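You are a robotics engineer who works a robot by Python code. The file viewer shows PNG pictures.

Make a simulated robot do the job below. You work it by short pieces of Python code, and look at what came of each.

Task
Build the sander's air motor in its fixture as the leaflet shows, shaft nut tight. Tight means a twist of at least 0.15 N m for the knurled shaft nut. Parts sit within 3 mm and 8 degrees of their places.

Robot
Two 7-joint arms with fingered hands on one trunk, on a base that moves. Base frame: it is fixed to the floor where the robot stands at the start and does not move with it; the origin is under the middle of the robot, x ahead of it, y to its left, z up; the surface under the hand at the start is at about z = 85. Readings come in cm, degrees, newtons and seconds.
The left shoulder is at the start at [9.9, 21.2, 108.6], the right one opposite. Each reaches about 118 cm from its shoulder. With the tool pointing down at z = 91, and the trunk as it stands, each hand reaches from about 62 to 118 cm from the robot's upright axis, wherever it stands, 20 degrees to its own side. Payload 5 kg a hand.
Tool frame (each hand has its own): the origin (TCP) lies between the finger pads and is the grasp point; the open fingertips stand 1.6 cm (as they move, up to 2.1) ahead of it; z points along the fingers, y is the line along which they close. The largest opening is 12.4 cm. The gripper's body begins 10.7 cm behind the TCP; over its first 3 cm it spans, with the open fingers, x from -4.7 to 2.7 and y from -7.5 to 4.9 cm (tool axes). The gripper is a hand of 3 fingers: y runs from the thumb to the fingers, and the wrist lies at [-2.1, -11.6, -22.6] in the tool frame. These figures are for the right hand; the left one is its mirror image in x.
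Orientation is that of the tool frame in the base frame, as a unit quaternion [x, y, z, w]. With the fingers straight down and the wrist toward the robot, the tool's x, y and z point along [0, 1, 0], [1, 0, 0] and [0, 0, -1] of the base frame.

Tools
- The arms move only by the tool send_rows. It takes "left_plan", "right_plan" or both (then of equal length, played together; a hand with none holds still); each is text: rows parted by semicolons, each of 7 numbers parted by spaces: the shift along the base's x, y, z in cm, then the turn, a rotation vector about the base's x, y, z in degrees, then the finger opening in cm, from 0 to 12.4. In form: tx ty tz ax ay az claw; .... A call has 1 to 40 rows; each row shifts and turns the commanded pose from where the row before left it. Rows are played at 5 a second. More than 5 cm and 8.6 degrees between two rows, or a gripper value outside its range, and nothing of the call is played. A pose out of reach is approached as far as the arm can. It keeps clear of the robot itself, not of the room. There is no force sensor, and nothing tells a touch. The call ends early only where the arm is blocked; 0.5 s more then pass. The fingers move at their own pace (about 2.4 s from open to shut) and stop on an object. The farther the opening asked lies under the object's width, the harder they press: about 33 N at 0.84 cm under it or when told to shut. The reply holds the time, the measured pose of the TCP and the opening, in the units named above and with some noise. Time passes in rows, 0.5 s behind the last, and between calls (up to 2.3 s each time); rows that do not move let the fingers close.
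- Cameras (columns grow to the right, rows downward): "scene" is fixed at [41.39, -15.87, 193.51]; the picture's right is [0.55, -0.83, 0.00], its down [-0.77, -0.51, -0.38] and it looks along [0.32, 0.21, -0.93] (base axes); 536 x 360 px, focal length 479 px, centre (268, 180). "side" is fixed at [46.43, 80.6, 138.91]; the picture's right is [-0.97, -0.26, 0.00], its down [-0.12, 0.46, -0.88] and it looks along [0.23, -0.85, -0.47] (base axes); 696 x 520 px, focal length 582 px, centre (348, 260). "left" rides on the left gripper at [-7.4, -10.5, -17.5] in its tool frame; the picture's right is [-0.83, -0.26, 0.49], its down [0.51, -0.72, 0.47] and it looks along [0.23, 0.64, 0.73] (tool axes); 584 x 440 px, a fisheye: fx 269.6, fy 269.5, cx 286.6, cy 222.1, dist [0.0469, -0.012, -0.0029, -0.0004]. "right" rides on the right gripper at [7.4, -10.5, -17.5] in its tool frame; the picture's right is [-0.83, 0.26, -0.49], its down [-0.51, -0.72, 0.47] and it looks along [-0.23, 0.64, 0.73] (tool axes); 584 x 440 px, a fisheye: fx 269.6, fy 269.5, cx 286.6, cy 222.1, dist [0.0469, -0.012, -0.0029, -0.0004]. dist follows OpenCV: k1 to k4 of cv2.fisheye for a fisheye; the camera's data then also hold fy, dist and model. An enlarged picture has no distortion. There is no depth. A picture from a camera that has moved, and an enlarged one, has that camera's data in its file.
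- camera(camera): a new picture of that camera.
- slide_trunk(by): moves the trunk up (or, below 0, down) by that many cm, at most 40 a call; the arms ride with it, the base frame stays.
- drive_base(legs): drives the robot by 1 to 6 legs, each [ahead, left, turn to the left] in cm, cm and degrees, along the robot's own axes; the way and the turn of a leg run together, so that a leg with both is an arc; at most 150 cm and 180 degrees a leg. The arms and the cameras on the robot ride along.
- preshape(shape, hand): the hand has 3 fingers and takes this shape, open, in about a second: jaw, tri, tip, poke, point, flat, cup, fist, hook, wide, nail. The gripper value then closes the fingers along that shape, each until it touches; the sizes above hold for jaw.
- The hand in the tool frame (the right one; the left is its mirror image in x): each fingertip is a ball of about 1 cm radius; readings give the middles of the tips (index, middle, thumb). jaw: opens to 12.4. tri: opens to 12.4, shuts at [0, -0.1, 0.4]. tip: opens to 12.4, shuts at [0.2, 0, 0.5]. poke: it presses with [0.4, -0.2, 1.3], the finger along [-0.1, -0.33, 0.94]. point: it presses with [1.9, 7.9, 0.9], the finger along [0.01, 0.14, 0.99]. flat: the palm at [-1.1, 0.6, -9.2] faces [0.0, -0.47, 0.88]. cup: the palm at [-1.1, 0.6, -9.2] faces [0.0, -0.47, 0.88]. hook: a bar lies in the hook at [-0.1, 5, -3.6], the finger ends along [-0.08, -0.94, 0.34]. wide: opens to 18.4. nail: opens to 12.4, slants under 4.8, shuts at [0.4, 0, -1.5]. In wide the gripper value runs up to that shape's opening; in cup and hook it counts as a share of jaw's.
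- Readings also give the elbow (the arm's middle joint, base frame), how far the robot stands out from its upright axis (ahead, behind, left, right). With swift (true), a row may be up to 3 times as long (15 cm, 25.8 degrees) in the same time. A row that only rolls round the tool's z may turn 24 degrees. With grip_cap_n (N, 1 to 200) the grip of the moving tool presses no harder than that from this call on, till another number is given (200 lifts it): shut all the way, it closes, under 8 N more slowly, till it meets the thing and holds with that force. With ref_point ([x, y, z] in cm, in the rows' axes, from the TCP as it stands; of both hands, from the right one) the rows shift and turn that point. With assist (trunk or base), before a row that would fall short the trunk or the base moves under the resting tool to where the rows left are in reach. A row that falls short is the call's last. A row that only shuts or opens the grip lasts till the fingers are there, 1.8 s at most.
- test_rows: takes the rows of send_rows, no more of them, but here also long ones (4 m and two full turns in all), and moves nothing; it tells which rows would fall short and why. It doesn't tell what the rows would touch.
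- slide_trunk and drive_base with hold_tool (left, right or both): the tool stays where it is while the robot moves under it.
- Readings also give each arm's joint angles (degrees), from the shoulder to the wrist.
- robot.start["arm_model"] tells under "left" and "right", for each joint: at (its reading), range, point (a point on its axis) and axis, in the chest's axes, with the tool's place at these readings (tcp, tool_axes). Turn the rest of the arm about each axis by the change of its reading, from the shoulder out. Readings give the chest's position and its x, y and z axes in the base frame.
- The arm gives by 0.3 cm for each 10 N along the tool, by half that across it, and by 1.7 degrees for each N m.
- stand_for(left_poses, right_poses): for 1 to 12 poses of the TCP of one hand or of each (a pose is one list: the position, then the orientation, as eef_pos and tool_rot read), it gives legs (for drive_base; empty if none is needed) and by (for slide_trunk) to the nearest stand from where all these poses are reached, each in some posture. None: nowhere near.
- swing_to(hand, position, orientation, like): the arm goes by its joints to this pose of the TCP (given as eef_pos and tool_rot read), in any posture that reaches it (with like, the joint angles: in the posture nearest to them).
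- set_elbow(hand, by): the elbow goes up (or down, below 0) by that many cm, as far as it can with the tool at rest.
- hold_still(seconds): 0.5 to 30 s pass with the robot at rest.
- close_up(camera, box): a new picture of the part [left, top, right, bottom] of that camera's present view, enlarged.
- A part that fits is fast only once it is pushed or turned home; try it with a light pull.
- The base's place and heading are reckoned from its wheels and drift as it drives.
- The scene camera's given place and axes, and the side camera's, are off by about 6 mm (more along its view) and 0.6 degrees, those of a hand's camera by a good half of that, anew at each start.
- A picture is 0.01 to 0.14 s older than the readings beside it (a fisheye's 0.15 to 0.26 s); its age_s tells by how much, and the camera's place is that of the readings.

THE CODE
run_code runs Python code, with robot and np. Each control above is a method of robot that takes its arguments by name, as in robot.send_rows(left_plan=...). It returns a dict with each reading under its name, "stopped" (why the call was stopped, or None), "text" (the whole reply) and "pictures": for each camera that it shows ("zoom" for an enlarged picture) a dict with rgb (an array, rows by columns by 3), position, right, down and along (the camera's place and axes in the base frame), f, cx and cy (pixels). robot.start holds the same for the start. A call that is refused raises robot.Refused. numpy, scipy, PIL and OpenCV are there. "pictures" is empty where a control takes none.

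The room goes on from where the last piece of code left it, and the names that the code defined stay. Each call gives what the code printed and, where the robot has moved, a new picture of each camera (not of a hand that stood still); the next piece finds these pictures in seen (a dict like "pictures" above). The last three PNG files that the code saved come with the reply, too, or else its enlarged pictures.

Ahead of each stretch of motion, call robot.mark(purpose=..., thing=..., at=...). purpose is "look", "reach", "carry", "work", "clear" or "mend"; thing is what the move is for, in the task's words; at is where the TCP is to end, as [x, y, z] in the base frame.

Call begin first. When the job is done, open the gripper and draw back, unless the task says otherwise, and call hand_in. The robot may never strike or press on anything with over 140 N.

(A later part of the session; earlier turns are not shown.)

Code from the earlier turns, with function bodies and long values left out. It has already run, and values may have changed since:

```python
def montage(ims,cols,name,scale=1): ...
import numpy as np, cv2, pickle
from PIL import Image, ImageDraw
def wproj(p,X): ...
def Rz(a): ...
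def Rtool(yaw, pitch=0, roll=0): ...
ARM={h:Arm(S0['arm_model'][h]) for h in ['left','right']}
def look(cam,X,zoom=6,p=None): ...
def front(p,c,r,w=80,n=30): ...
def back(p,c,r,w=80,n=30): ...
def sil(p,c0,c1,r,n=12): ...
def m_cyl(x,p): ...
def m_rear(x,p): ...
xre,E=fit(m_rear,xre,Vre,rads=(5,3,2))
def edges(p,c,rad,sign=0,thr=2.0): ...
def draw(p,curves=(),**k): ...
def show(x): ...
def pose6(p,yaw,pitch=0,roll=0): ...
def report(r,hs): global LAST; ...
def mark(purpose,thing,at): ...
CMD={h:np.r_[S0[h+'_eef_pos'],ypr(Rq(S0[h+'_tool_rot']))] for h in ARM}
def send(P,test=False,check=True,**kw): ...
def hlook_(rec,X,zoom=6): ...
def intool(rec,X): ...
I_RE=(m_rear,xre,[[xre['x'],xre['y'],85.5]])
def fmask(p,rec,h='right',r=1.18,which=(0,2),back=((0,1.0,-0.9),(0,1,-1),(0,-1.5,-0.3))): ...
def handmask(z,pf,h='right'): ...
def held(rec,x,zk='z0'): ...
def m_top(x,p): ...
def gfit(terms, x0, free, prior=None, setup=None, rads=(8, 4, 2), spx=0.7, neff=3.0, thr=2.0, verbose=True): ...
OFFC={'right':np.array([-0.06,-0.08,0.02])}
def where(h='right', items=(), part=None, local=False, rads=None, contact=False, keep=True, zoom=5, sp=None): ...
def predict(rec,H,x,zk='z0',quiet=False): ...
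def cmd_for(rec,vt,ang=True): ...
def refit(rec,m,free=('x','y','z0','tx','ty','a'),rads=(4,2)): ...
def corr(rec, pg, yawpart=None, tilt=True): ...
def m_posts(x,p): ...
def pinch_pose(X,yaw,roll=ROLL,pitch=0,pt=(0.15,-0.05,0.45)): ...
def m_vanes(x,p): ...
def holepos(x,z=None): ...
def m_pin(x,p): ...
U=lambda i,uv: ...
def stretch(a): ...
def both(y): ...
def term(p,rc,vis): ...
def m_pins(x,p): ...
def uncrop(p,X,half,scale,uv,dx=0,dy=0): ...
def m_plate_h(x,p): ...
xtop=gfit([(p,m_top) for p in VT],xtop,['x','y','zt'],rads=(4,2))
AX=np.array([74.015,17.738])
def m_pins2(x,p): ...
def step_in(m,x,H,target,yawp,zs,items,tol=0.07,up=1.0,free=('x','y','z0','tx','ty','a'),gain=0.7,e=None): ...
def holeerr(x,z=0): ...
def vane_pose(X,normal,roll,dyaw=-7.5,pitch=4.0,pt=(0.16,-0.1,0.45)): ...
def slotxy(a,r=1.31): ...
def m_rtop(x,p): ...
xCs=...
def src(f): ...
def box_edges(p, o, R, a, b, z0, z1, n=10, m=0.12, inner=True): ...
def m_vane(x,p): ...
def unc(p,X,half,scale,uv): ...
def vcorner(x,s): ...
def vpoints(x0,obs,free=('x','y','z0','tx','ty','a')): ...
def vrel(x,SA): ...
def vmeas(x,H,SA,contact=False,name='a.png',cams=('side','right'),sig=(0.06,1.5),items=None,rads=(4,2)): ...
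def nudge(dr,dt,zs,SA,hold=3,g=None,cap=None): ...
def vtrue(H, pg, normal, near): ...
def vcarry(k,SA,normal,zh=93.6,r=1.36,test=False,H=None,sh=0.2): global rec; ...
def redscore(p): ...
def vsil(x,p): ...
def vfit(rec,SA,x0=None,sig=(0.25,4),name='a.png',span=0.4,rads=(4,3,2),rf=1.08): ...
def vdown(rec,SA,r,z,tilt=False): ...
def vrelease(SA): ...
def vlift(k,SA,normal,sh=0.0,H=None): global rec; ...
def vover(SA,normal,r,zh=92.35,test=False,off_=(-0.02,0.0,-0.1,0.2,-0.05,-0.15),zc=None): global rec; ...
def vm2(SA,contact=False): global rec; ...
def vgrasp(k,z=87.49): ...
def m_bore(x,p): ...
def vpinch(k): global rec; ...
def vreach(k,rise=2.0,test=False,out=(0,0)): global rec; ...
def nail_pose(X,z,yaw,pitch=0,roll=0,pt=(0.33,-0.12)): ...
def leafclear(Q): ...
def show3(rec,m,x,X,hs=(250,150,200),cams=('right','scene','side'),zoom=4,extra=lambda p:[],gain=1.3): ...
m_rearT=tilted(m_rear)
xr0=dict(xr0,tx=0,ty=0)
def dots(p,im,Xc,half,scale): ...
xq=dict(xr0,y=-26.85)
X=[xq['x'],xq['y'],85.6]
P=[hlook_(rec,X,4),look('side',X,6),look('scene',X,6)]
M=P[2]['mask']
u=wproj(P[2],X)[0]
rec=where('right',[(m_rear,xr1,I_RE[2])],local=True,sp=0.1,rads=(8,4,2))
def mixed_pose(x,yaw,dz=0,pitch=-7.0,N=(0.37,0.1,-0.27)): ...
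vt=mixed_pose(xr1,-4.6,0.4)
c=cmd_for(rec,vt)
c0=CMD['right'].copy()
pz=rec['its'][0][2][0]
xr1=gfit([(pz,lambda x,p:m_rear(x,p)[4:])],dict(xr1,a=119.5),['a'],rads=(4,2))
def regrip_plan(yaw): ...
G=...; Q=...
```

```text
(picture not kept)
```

```python
Q,G=regrip_plan(-14); mark('mend','rear plate',mixed_pose(xr1,-14))
send({'right':(np.r_[Q,Q[-1:]],np.r_[G,4.4])},grip_cap_n=5)
rec=where('right',[(m_rear,xr1,I_RE[2])],local=True,sp=0.15,rads=(14,8,4,2))
print('want',mixed_pose(xr1,rec['v'][3],0.4))
P=show3(rec,m_rear,xr1,X,hs=(220,150),cams=('right','side')); print(intool(rec,X))
```

```text
right t 316.8 pose [111.77 -26.87  85.45 -11.93  -5.08   0.28] err [-0.21  0.25  0.02  2.47  2.08 -0.13] w 4.45 stop None
   q [127.7, 10.3, -98.1, 13.9, -91.3, 58.8, -161.8] tips [[0.33, 3.21, -1.47], [-1.35, -0.43, -5.69], [0.32, -3.3, -1.72]] chest [8.4, 0.07, 109.39]
   ["right joints allow a turn about the tool's z of: [0.0, 0.0]"]
dx=-0.111(0.025) dy=0.028(0.021) dz=0.088(0.056) rx=0.002(0.040) ry=0.000(0.040) rz=0.000(0.040) | [(34, 0.78)]
true [111.715 -27.158  85.455 -12.067  -5.161   0.364] true-cmd [-0.27  -0.035  0.025  2.335  2.003 -0.046] true-FK [-0.057 -0.325  0.091]
want [111.974 -27.187  85.314 -12.067  -7.      0.   ]
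[ 0.268 -0.235 -0.122]
at 317 s; pictures: scene, right, side, a.png
```

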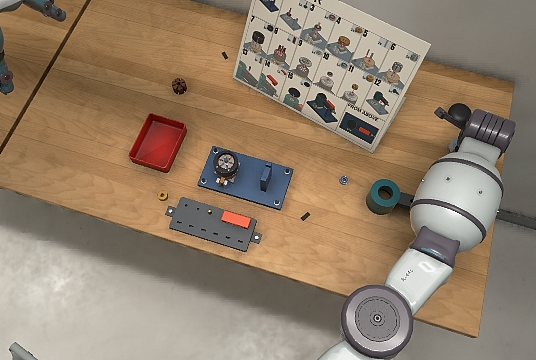

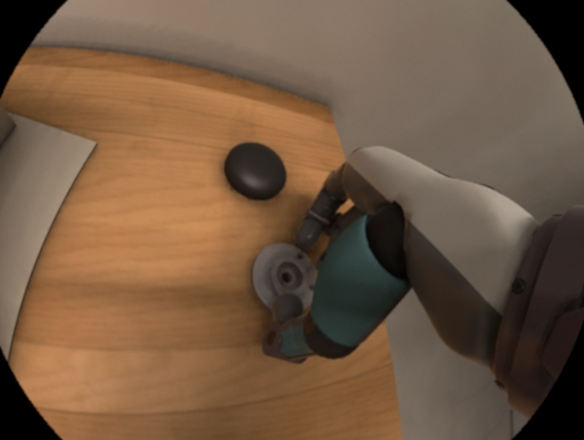

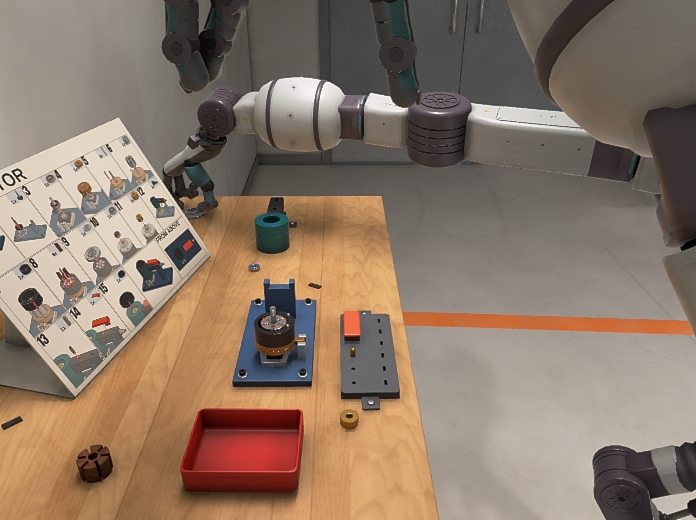

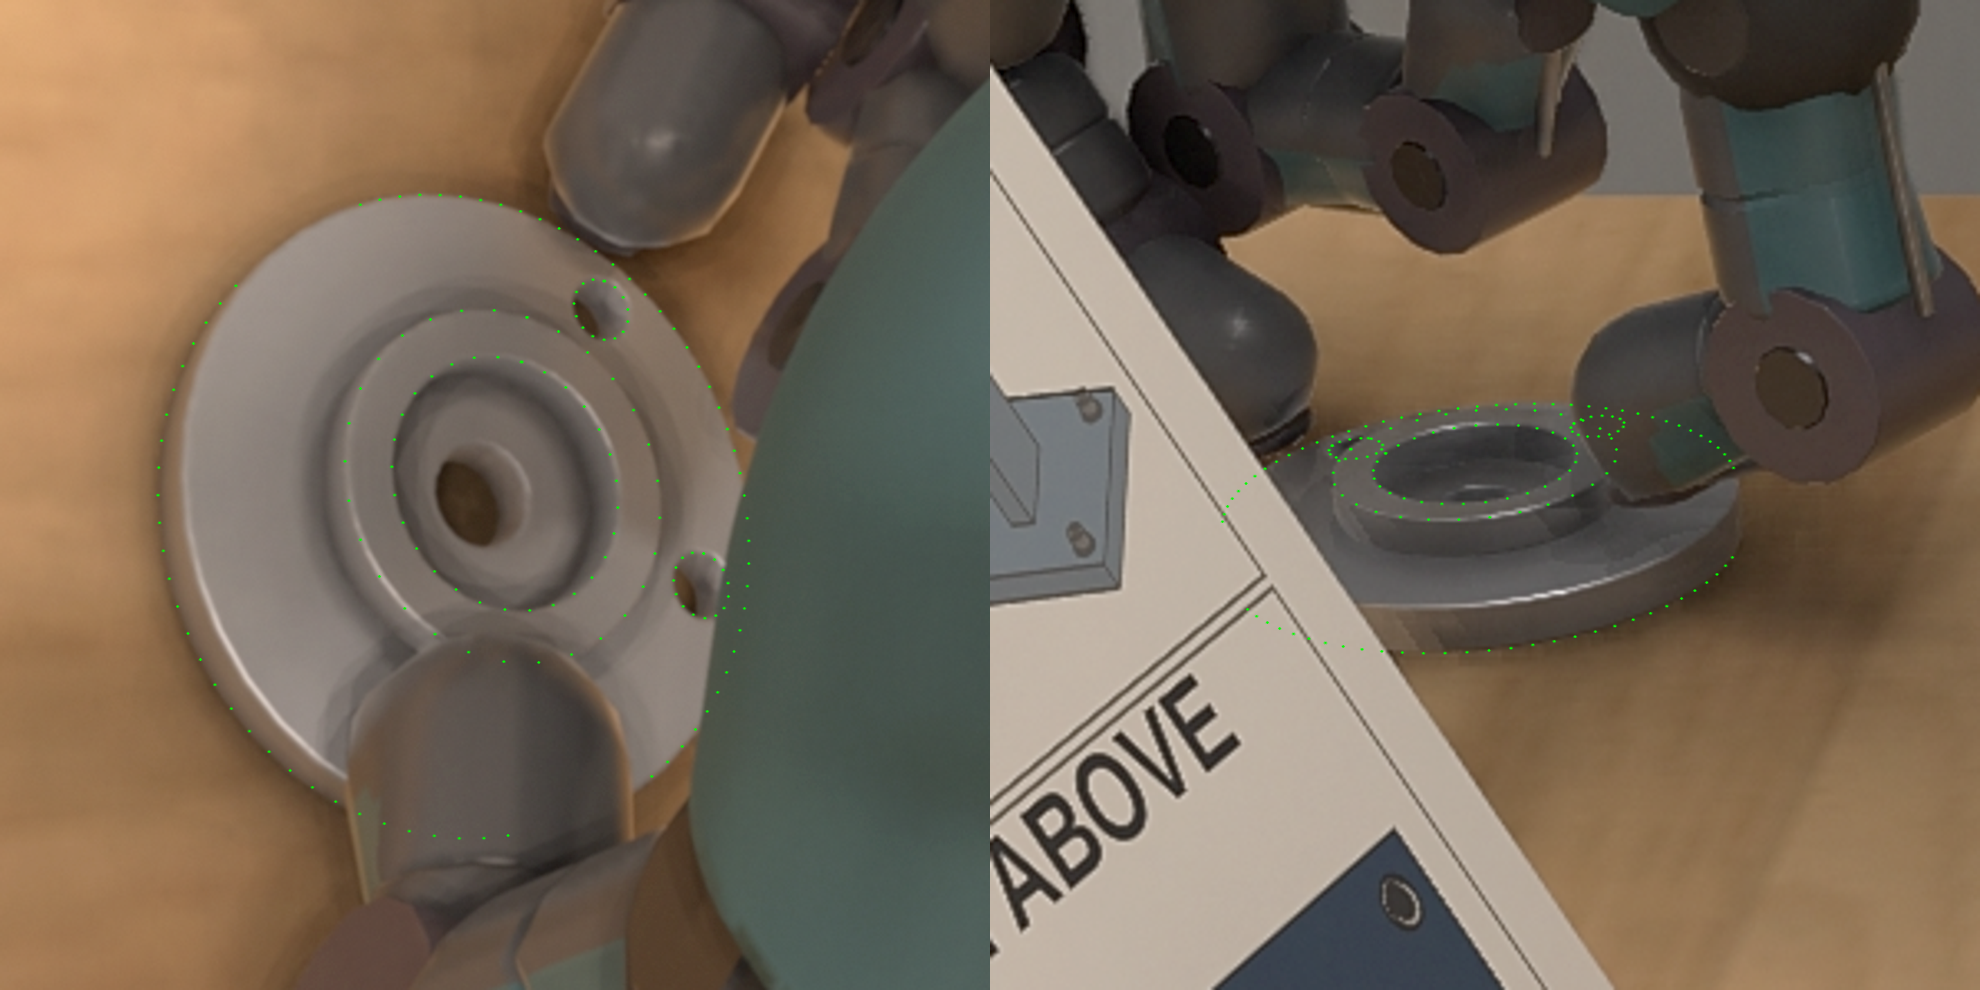

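```python
mark('mend','rear plate',CMD['right'])
r=robot.slide_trunk(by=-10,hold_tool='both'); report(r,['right','left']); print(r['text'])
```

```text
right t 318.8 pose [111.74 -26.86  85.53 -12.09  -5.17   0.35] err [-0.24  0.26  0.1   2.31  1.99 -0.06] w 4.45 stop None
   q [137.7, 17.8, -99.5, 29.6, -93.6, 63.7, -153.5] tips [[0.33, 3.21, -1.47], [-1.35, -0.43, -5.69], [0.32, -3.3, -1.72]] chest [10.27, 0.07, 101.89]
left t 318.8 pose [ 60.02  42.   131.11  10.07   4.96  -0.03] err [ 0.02  0.    0.11  0.07 -0.04 -0.03] w 12.37 stop None
   q [167.0, 63.1, -64.4, 98.4, 85.0, -115.3, 40.1] tips [[-0.88, 7.1, 0.37], [1.54, 7.18, 0.52], [0.03, -7.22, 0.21]] chest [10.27, 0.07, 101.89]
   ['left hand out of reach, approached as far as the arm can: row 1']
t: 318.8
left_eef_pos: [60.02, 42.0, 131.11]
left_tool_rot: [0.642, 0.766, 0.033, 0.028]
left_gripper_width: 12.37
left_shape: jaw
left_fingertips: [[-0.88, 7.1, 0.37], [1.54, 7.18, 0.52], [0.03, -7.22, 0.21]]
left_joint angles: [167.0, 63.1, -64.4, 98.4, 85.0, -115.3, 40.1]
left_elbow: [30.47, 62.25, 116.99]
left hand out of reach, approached as far as the arm can: row 1
right_eef_pos: [111.74, -26.86, 85.53]
right_tool_rot: [0.777, 0.628, -0.026, -0.037]
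right_gripper_width: 4.45
right_shape: nail
right_fingertips: [[0.33, 3.21, -1.47], [-1.35, -0.43, -5.69], [0.32, -3.3, -1.72]]
right_joint angles: [137.7, 17.8, -99.5, 29.6, -93.6, 63.7, -153.5]
right_elbow: [58.04, -32.51, 106.09]
trunk travel left (down, up): [-19.6, 36.7]
robot x, y, heading: [0.06, 0.16, -0.3]
stands out: [120.5, 30.4, 71.2, 40.9]
chest position: [10.27, 0.07, 101.89]
chest axes: [[0.7649, 0.0, -0.6442], [0.0, 1.0, 0.0], [0.6442, 0.0, 0.7649]]
at 319 s; pictures: scene, side
```

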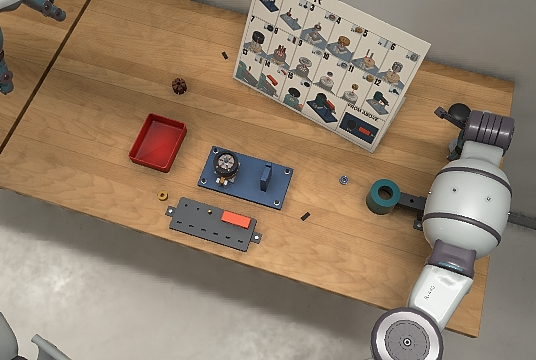

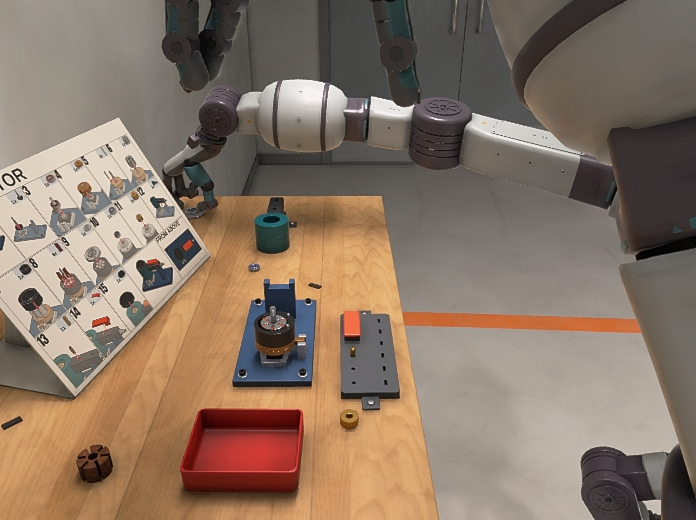

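```python
CMD['right']=np.array([111.76,-27.08,85.55,-12.1,-5.17,0.35]); OFFC['right']=np.array([-0.04,-0.08,-0.08])
rec=where('right',[(m_rear,xr1,I_RE[2])],local=True,sp=0.15,rads=(14,8,4,2))
vt=mixed_pose(xr1,-12.1,0.3); c=cmd_for(rec,vt); c0=CMD['right'].copy(); print(c-c0)
Q=np.array([c0+(c-c0)*np.array([a,a,b,a,a,a]) for a,b in [(0.5,0),(0.9,0.3),(1,0.8),(1,1),(1,1),(1,1),(1,1)]])
send({'right':(Q,np.full(len(Q),4.4))},grip_cap_n=5)
rec=where('right',[(m_rear,xr1,I_RE[2])],local=True,sp=0.15,rads=(14,8,4,2))
print('want',mixed_pose(xr1,rec['v'][3],0.3))
P=show3(rec,m_rear,xr1,X,hs=(220,150),cams=('right','side')); print(intool(rec,X))
```

```text
dx=0.005(0.026) dy=0.008(0.022) dz=0.018(0.059) rx=0.001(0.040) ry=0.001(0.040) rz=-0.000(0.040) | [(35, 0.81)]
true [111.72  -27.175  85.504 -12.051  -5.192   0.504] true-cmd [-0.04  -0.095 -0.046  0.049 -0.022  0.154] true-FK [-0.043 -0.283  0.085]
[ 0.254 -0.013 -0.29  -0.049 -1.808 -0.504]
right t 320.2 pose [112.01 -26.94  85.23 -11.96  -7.1   -0.01] err [-0.    0.15 -0.03  0.19 -0.12  0.15] w 4.45 stop None
   q [136.7, 13.3, -98.2, 20.1, -91.7, 65.5, -159.4] tips [[0.33, 3.21, -1.47], [-1.35, -0.43, -5.69], [0.32, -3.3, -1.72]] chest [10.27, 0.07, 101.89]
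   ["right joints allow a turn about the tool's z of: [10.0, -10.0]"]
dx=0.001(0.023) dy=0.024(0.022) dz=0.011(0.060) rx=0.001(0.040) ry=0.001(0.040) rz=-0.000(0.040) | [(31, 0.78)]
true [111.981 -27.144  85.226 -11.992  -7.118   0.046] true-cmd [-0.033 -0.051 -0.034  0.157 -0.14   0.201] true-FK [-0.05  -0.287  0.095]
want [111.975 -27.186  85.214 -11.992  -7.      0.   ]
[ 0.199 -0.523 -0.312]
at 320 s; pictures: scene, right, side, a.png
```

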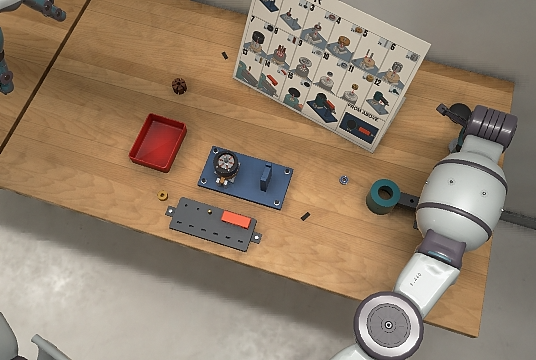

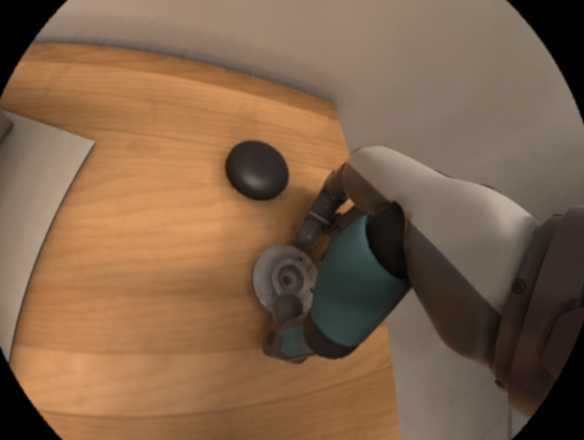

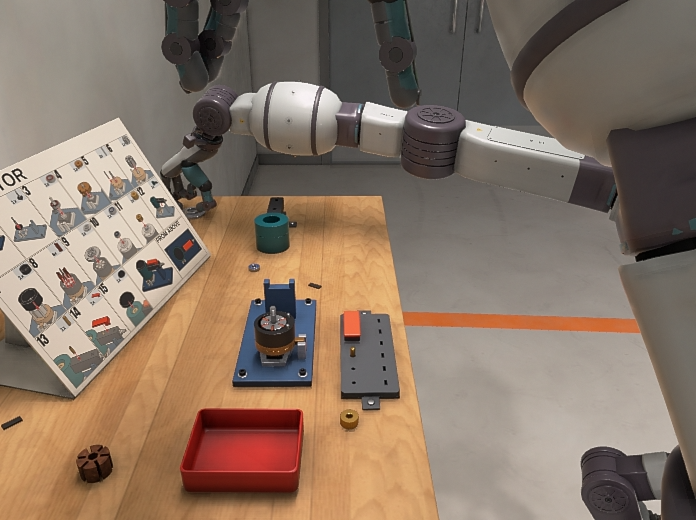

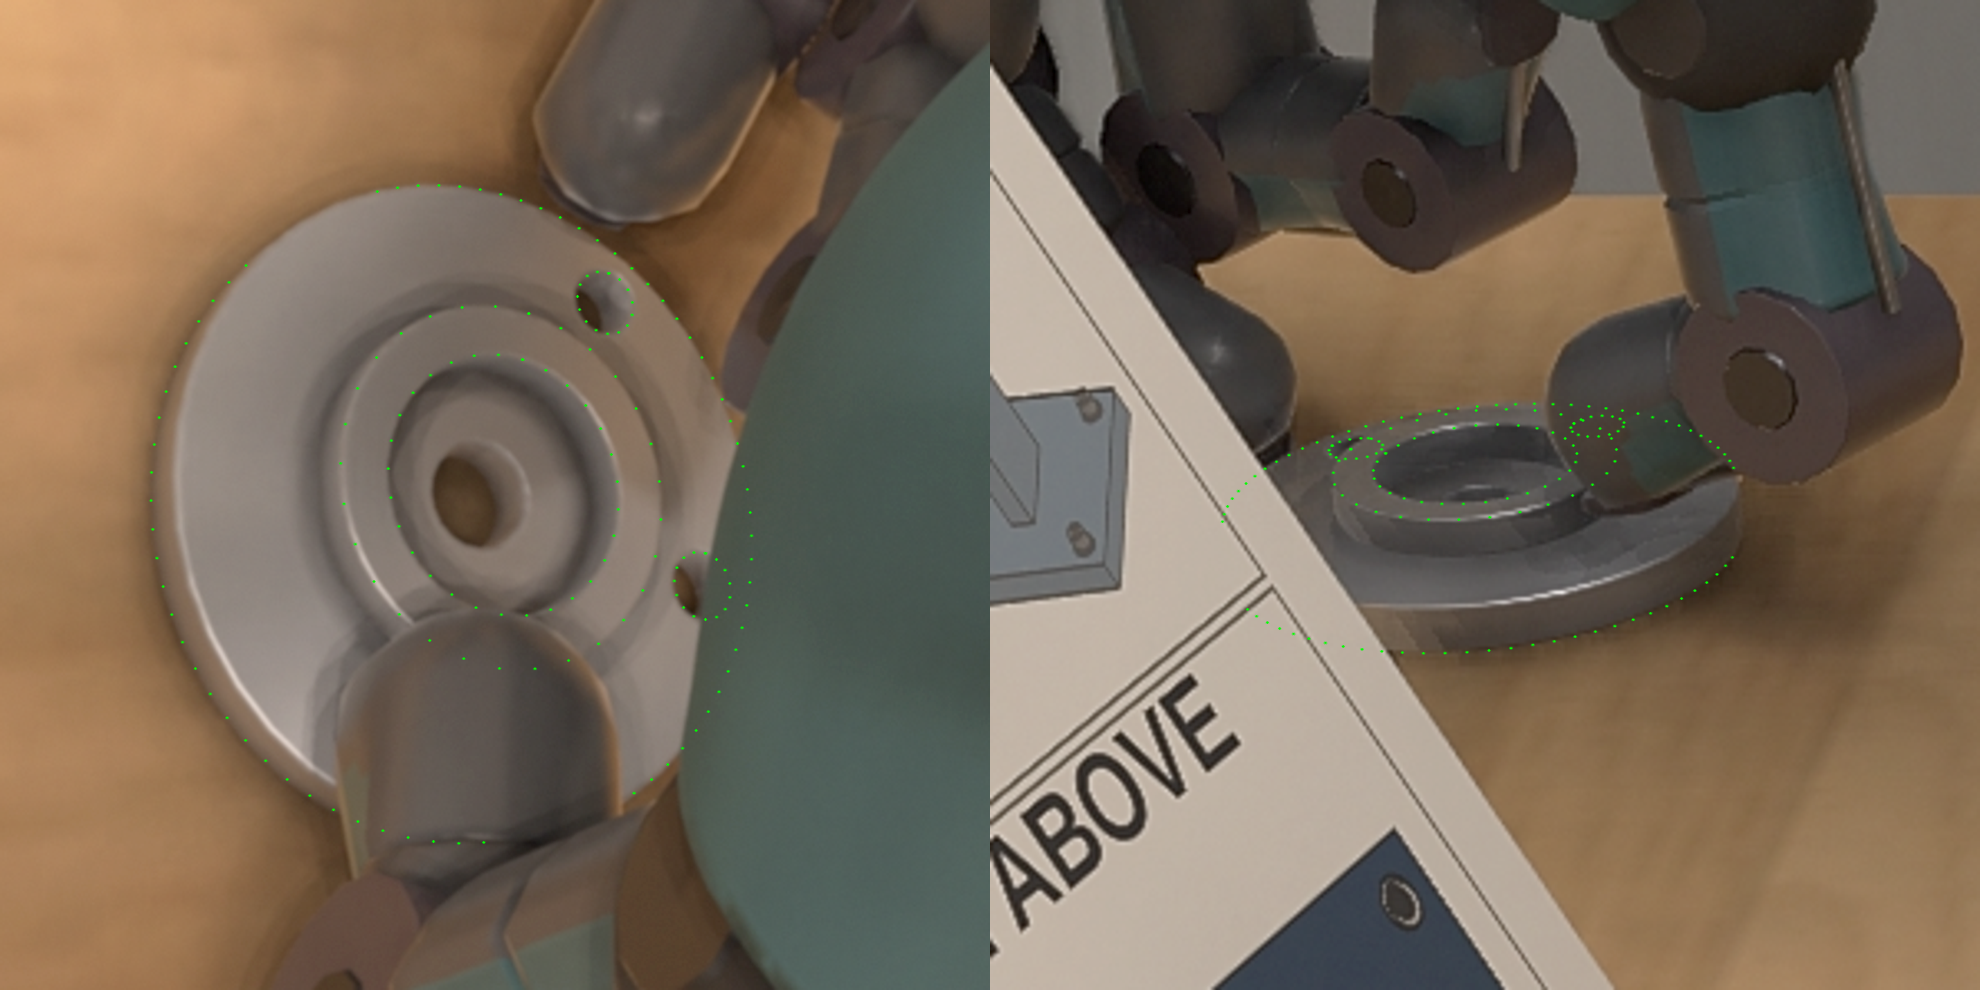

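```python
c0=CMD['right'].copy()
Q=np.array([c0+[-0.03,-0.02,z,0,0,0] for z in (-0.12,-0.26,-0.35,-0.35,-0.35,-0.35,-0.35,-0.35,-0.35)])
send({'right':(Q,np.array([4.4,4.4,4.4,4.4,0,0,0,0,0]))},grip_cap_n=5)
rec=where('right',[(m_rear,xr1,I_RE[2])],local=True,sp=0.1,rads=(10,5,2),contact=True,keep=False)
P=show3(rec,m_rear,xr1,X,hs=(220,150),cams=('right','side'))
```

```text
right t 322.5 pose [111.91 -26.9   84.93 -11.96  -7.1   -0.01] err [-0.07  0.21  0.02  0.19 -0.12  0.15] w 3.86 stop None
   q [136.5, 13.5, -98.3, 20.6, -91.8, 65.3, -159.2] tips [[0.41, 2.86, -1.43], [-1.33, -0.34, -6.68], [0.34, -2.96, -1.71]] chest [10.25, 0.07, 101.89]
   ["right joints allow a turn about the tool's z of: [10.0, -10.0]"]
dx=-0.048(0.027) dy=0.044(0.030) dz=0.011(0.084) rx=0.001(0.040) ry=-0.000(0.040) rz=0.000(0.040) | [(20, 1.51)]
true [111.888 -27.059  84.845 -11.968  -7.073   0.014] true-cmd [-0.096  0.054 -0.065  0.181 -0.095  0.168] true-FK [-0.099 -0.244  0.106]
at 323 s; pictures: scene, right, side, a.png
```

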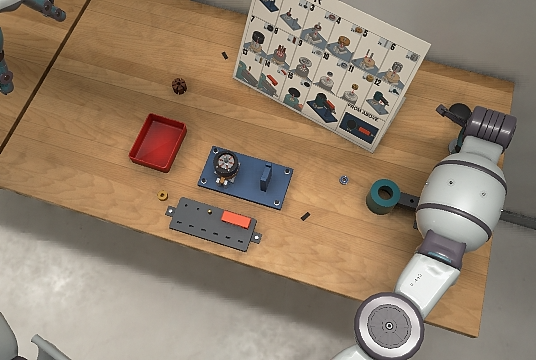

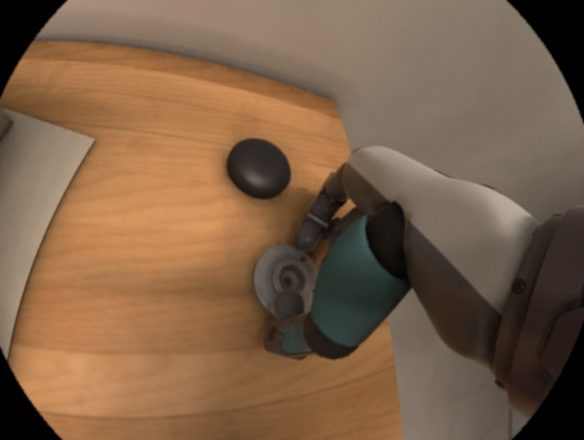

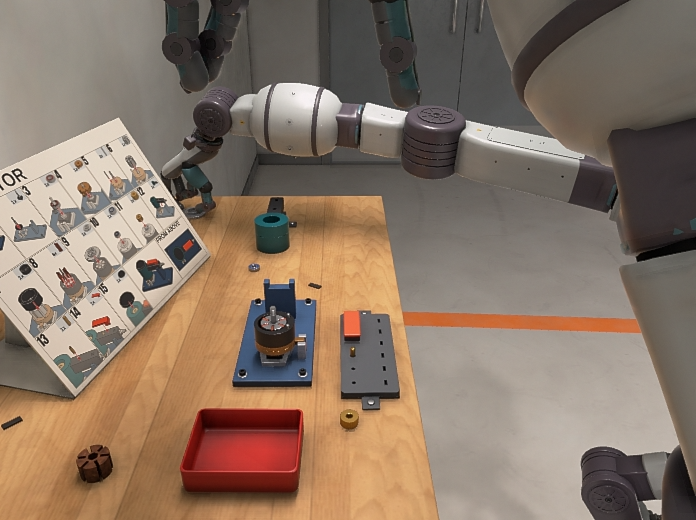

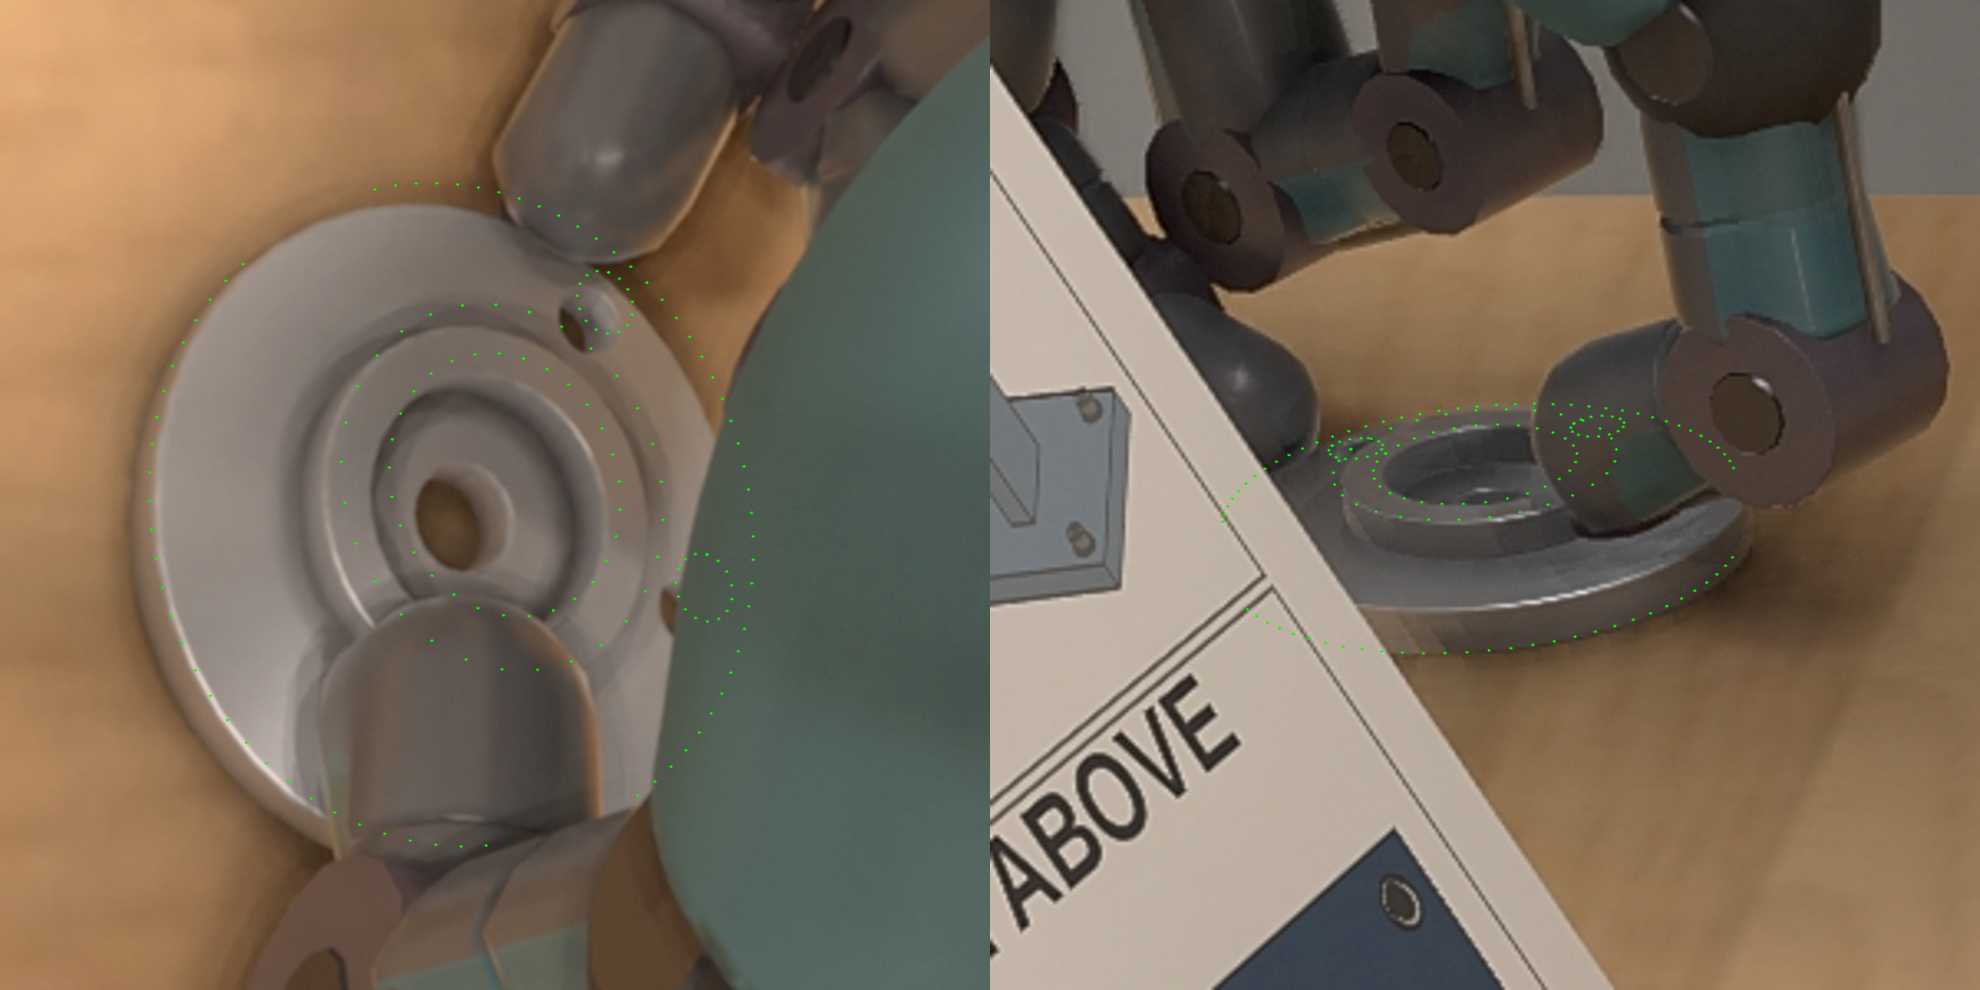

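```python
def nmask(p,rec): return fmask(p,rec,'right',r=1.15,which=(0,2),back=((0,0.9,-0.7),(0,1,-1),(0,-1.2,0)))
def rfit(rec,P,x0,free,starts=((0,0,0),),rads=(12,6,3,2),prior=None):
    for p in P: nmask(p,rec)
    hm=dict(P[0]); handmask(hm,rec['pf'],'right')
    best=None
    for dx,dy,dt in starts:
        x=gfit([(p,m_rearT) for p in P],dict(x0,x=x0['x']+dx,y=x0['y']+dy,tx=x0['tx']+dt),free,rads=rads,verbose=False,prior=prior)
        s=sum(np.minimum(edges(q,c,1.5)[3],10).sum() for q in P for c in m_rearT(x,q))
        if best is None or s>best[0]: best=(s,x)
    x=best[1]; print(round(best[0]),show({k:x[k] for k in ('x','y','z0','tx','ty','a')}),'in hand',held(rec,x)[0]); return x
rec=where('right',[],local=True,keep=False,contact=True); P[0]['R'],P[0]['t']=rec['R'],rec['t']
xr2_=rfit(rec,P,dict(xr1,tx=0,ty=0),['x','y','a'],starts=((-0.15,0,0),(-0.2,0.1,0),(-0.1,0.15,0)))
HR1=held(rec,xr2_)
mark('carry','rear plate',[AX[0],AX[1],92.1])
c0=CMD['right'].copy()
Q=np.array([c0+[-0.1*z,0,z,0,0,0] for z in (0.25,0.7,1.0,1.0,1.0,1.0)])
send({'right':(Q,np.zeros(len(Q)))},grip_cap_n=5)
rec=where('right',[],local=True,keep=False); xp=predict(rec,HR1,xr2_); X=[xp['x'],xp['y'],xp['z0']+0.6]
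P=show3(rec,m_rearT,xp,X,hs=(220,150),cams=('right','side'))
```

```text
true [111.937 -27.102  84.835 -11.968  -7.074   0.013] true-cmd [-0.047  0.011 -0.075  0.181 -0.095  0.167] true-FK [-0.05  -0.287  0.095]
1213 x=111.343 y=-26.612 z0=84.985 tx=0.000 ty=0.000 a=119.758 in hand [ 0.357 -0.696 -0.066]
right t 323.8 pose [111.96 -26.9   85.77 -11.96  -7.1   -0.01] err [ 0.08  0.21 -0.14  0.19 -0.12  0.15] w 3.71 stop None
   q [137.1, 13.7, -98.2, 20.9, -91.8, 65.9, -159.1] tips [[0.36, 2.88, -1.39], [-1.32, -0.4, -6.45], [0.3, -2.95, -1.74]] chest [10.28, 0.07, 101.89]
   ["right joints allow a turn about the tool's z of: [20.0, -10.0]"]
true [111.85  -27.166  85.83  -12.039  -7.073   0.097] true-cmd [-0.034 -0.053 -0.08   0.11  -0.095  0.251] true-FK [-0.049 -0.284  0.164]
held part at [111.257 -26.675  85.981] tilt 0.08 -0.02 yaw 119.68
at 324 s; pictures: scene, right, side, a.png
```

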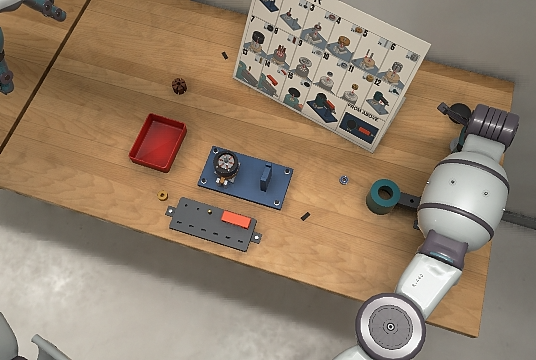

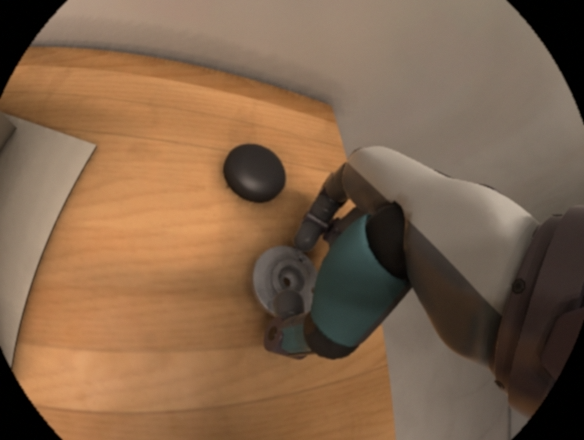

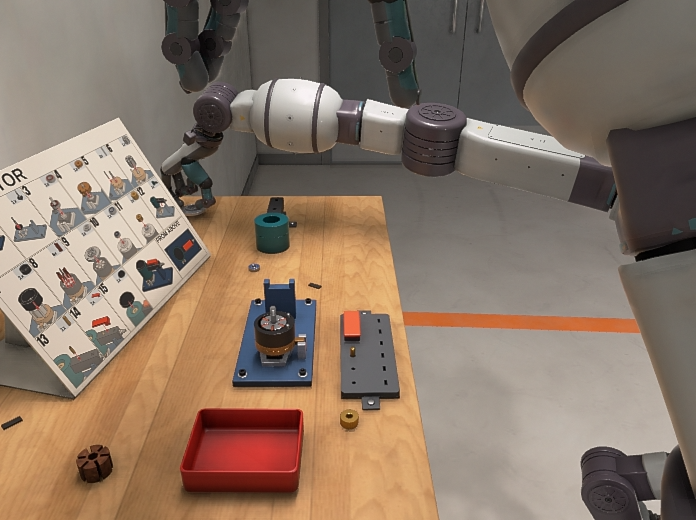

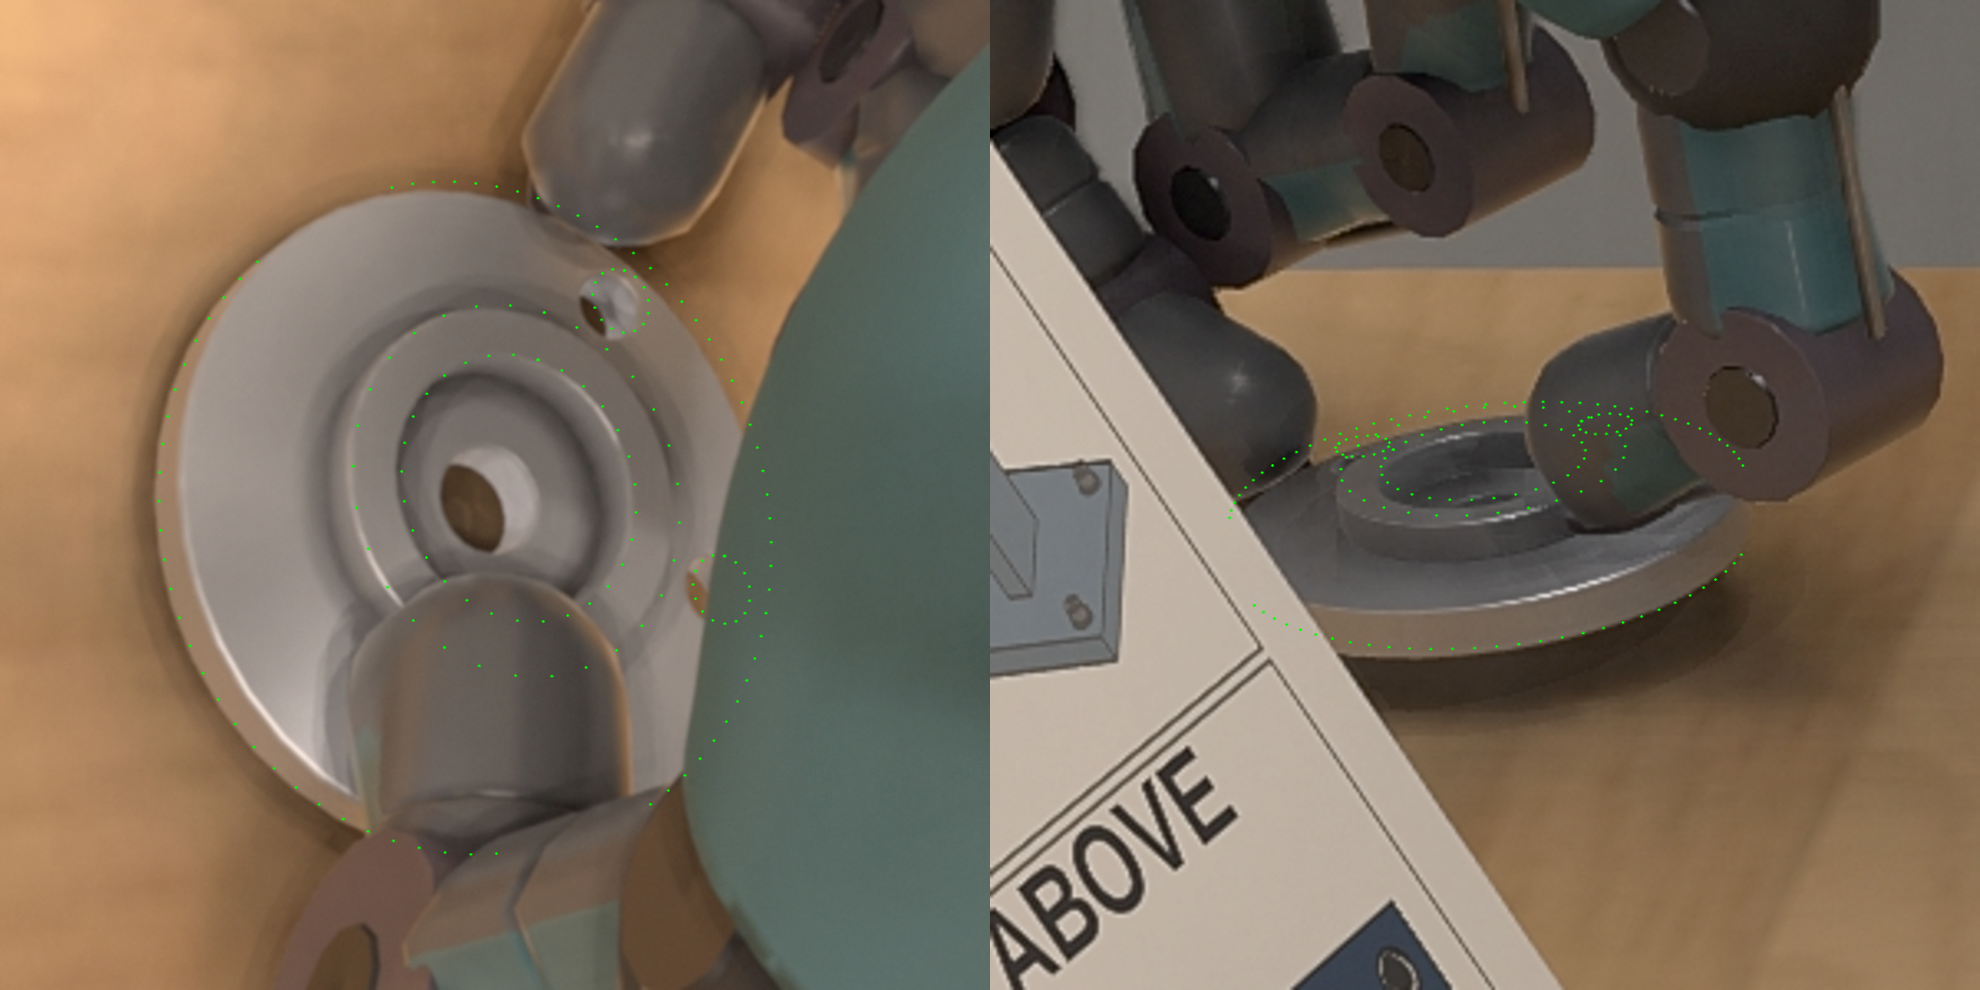

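```python
x1=rfit(rec,P,xp,['x','y','z0','tx','ty','a'],starts=((0,0,0),(0,0,2),(0,0,-2),(-0.05,0,0)),rads=(8,4,2))
P1=P; r=robot.hold_still(seconds=2); report(r,['right'])
rec=where('right',[],local=True,keep=False)
P=[hlook_(rec,X,4),look('side',X,6)]
x2=rfit(rec,P,x1,['x','y','z0','tx','ty','a'],rads=(6,3,2))
montage([draw(p,m_rearT(x2,p),X=X,half=hf,scale=495/hf,gain=1.3) for p,hf in zip(P,(220,150))],2,'a.png')
```

```text
1509 x=111.233 y=-26.671 z0=85.867 tx=-0.484 ty=3.242 a=119.116 in hand [ 0.355 -0.706  0.05 ]
right t 325.8 pose [111.96 -26.91  85.76 -11.96  -7.1   -0.01] err [ 0.08  0.2  -0.15  0.19 -0.12  0.15] w 3.71 stop None
   q [137.1, 13.7, -98.2, 20.9, -91.8, 65.9, -159.1] tips [[0.36, 2.88, -1.39], [-1.32, -0.4, -6.45], [0.3, -2.95, -1.74]] chest [10.28, 0.07, 101.89]
true [111.849 -27.166  85.827 -12.05   -7.08    0.087] true-cmd [-0.035 -0.053 -0.083  0.1   -0.101  0.241] true-FK [-0.048 -0.284  0.168]
1478 x=111.271 y=-26.687 z0=85.843 tx=-0.404 ty=3.417 a=119.201 in hand [ 0.347 -0.662  0.067]
at 326 s; pictures: scene, side, a.png
```

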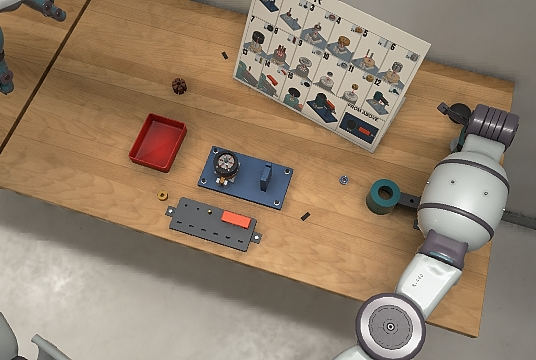

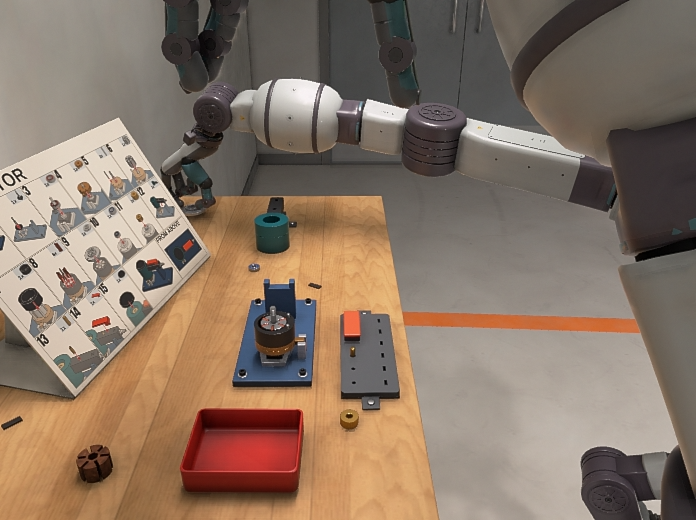

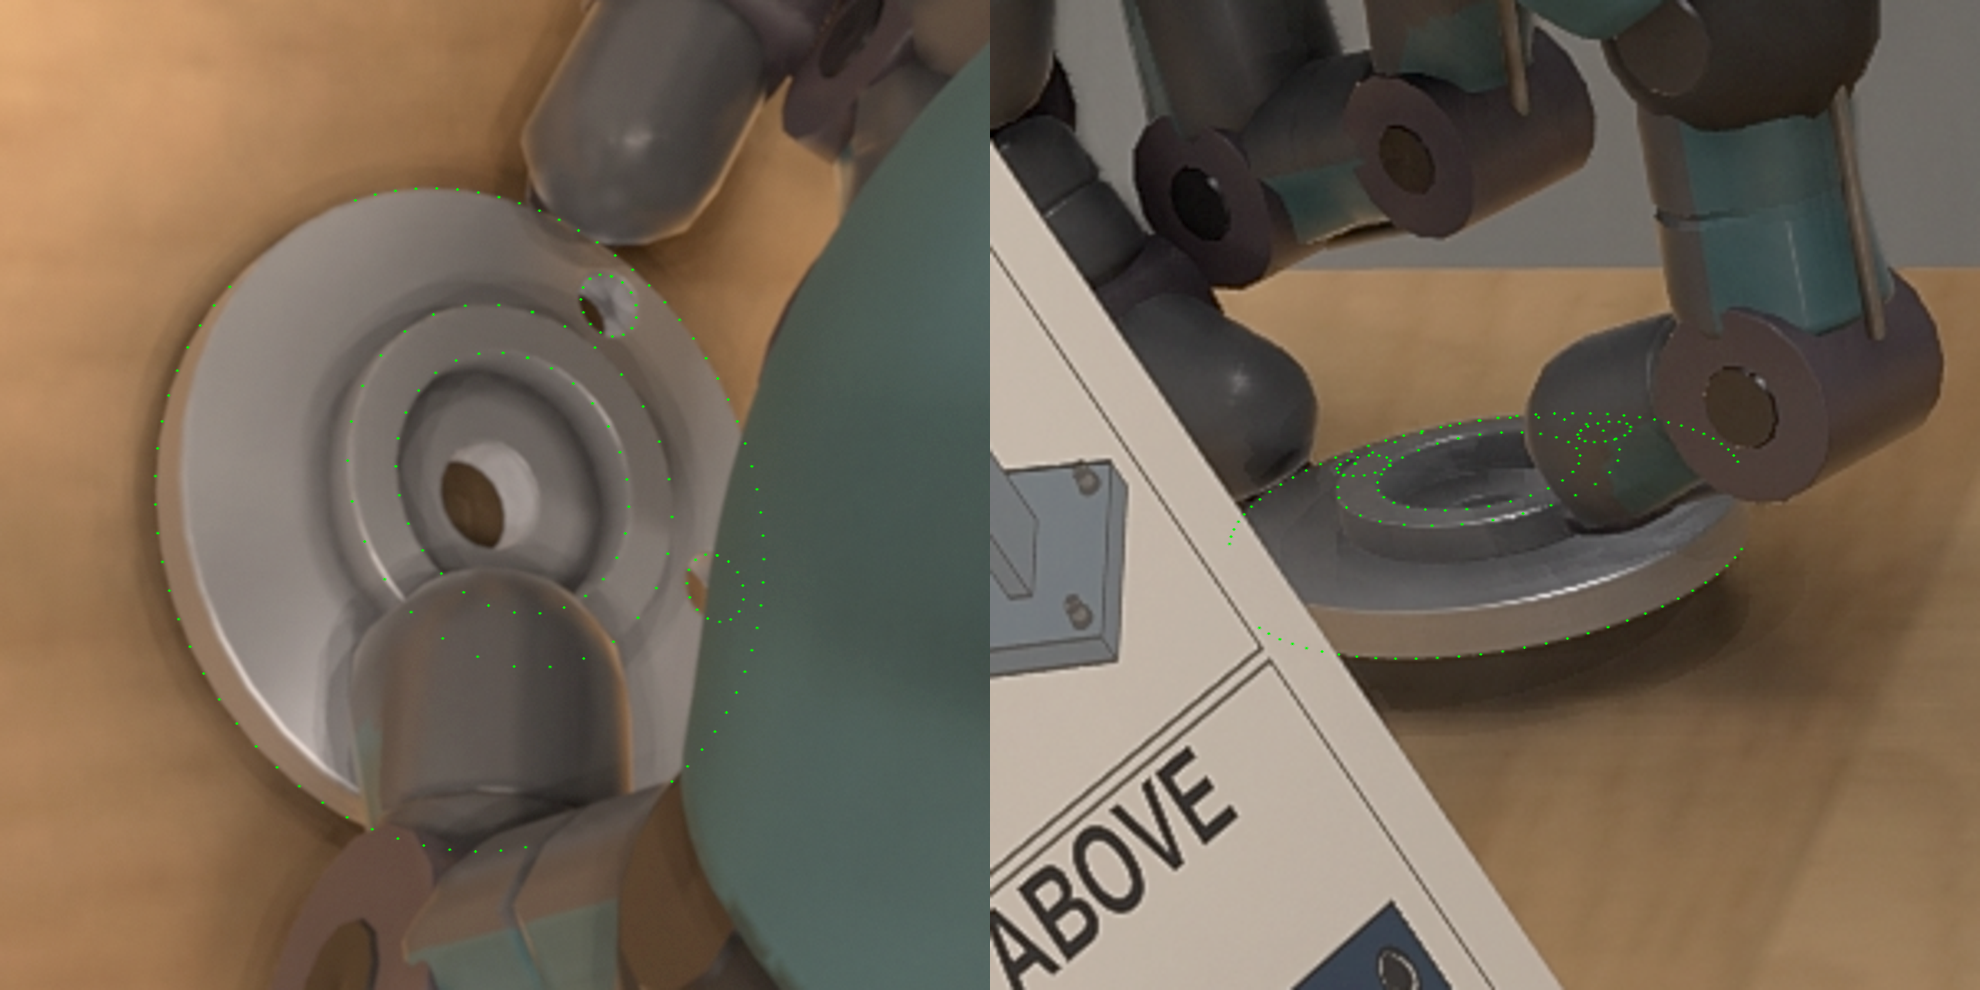

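```python
rec['x']=x2; HR=rec['H']=held(rec,x2); xrh=x2
pa=look('side',[73.5,17.5,92.3],6); pb=look('scene',[73.5,17.5,92.3],6)
print(show(xtop))
xtop2=gfit([(pa,m_top),(pb,m_top)],xtop,['x','y','zt'],rads=(5,3,2))
def m_ptop(x,p):
    c=lambda z:np.array([x['x'],x['y'],z]); return sil(p,c(91.9),c(92.22),x['r'],6)+[back(p,c(x['zt']-0.03),x['r']-0.06,60,6),front(p,c(91.87),x['r'],50,6)]
PN=[gfit([(pa,m_ptop),(pb,m_ptop)],dict(x=a,y=b,r=0.25,zt=92.34),['x','y'],rads=(5,3,2)) for a,b in [(72.43,15.85),(71.64,18.48)]]
xc2=gfit([(pa,m_cyl),(pb,m_cyl)],dict(xCs,ri=2.11,e=0.28),['x','y','a','z0'],rads=(4,2))
pp=np.array([[q['x'],q['y']] for q in PN]); mid=pp.mean(0); dd=pp[1]-pp[0]; ap=np.degrees(np.arctan2(dd[1],dd[0]))-90
cen=mid+xre['hr']*np.cos(np.radians(35.05))*np.array([np.cos(np.radians(ap)),np.sin(np.radians(ap))]); print('pins',pp,'dist',np.linalg.norm(dd),'holes',2*xre['hr']*np.sin(np.radians(35.05)),'yaw',ap,'centre',cen,'shaft',xtop2['x'],xtop2['y'])
ex=lambda p:m_top(xtop2,p)+m_ptop(PN[0],p)+m_ptop(PN[1],p)+m_cyl(xc2,p)
montage([draw(pa,ex(pa),X=[73.8,17.7,92.2],half=165,scale=3,gain=1.6),draw(pb,ex(pb),X=[73.8,17.7,92.2],half=90,scale=5.5,gain=1.6)],2,'a.png')
```

```text
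x=74.023 y=17.741 zt=94.339 rt=0.290 r=0.394
x=73.973(0.006) y=17.724(0.009) zt=94.339(0.015) | [(39, 0.26), (40, 0.08)]
x=72.468(0.007) y=15.865(0.010) | [(23, 0.24), (24, 0.37)]
x=71.594(0.006) y=18.535(0.009) | [(23, 0.38), (23, 0.16)]
x=73.850(0.006) y=17.814(0.008) a=18.066(0.332) z0=89.499(0.008) | [(140, 0.29), (149, 0.28)]
pins [[72.468 15.865]
 [71.594 18.535]] dist 2.8090662820964574 holes 2.7283374426311084 yaw 18.12969225807035 centre [73.879 17.805] shaft 73.97266851239485 17.7241055872501
at 326 s; pictures: a.png
```

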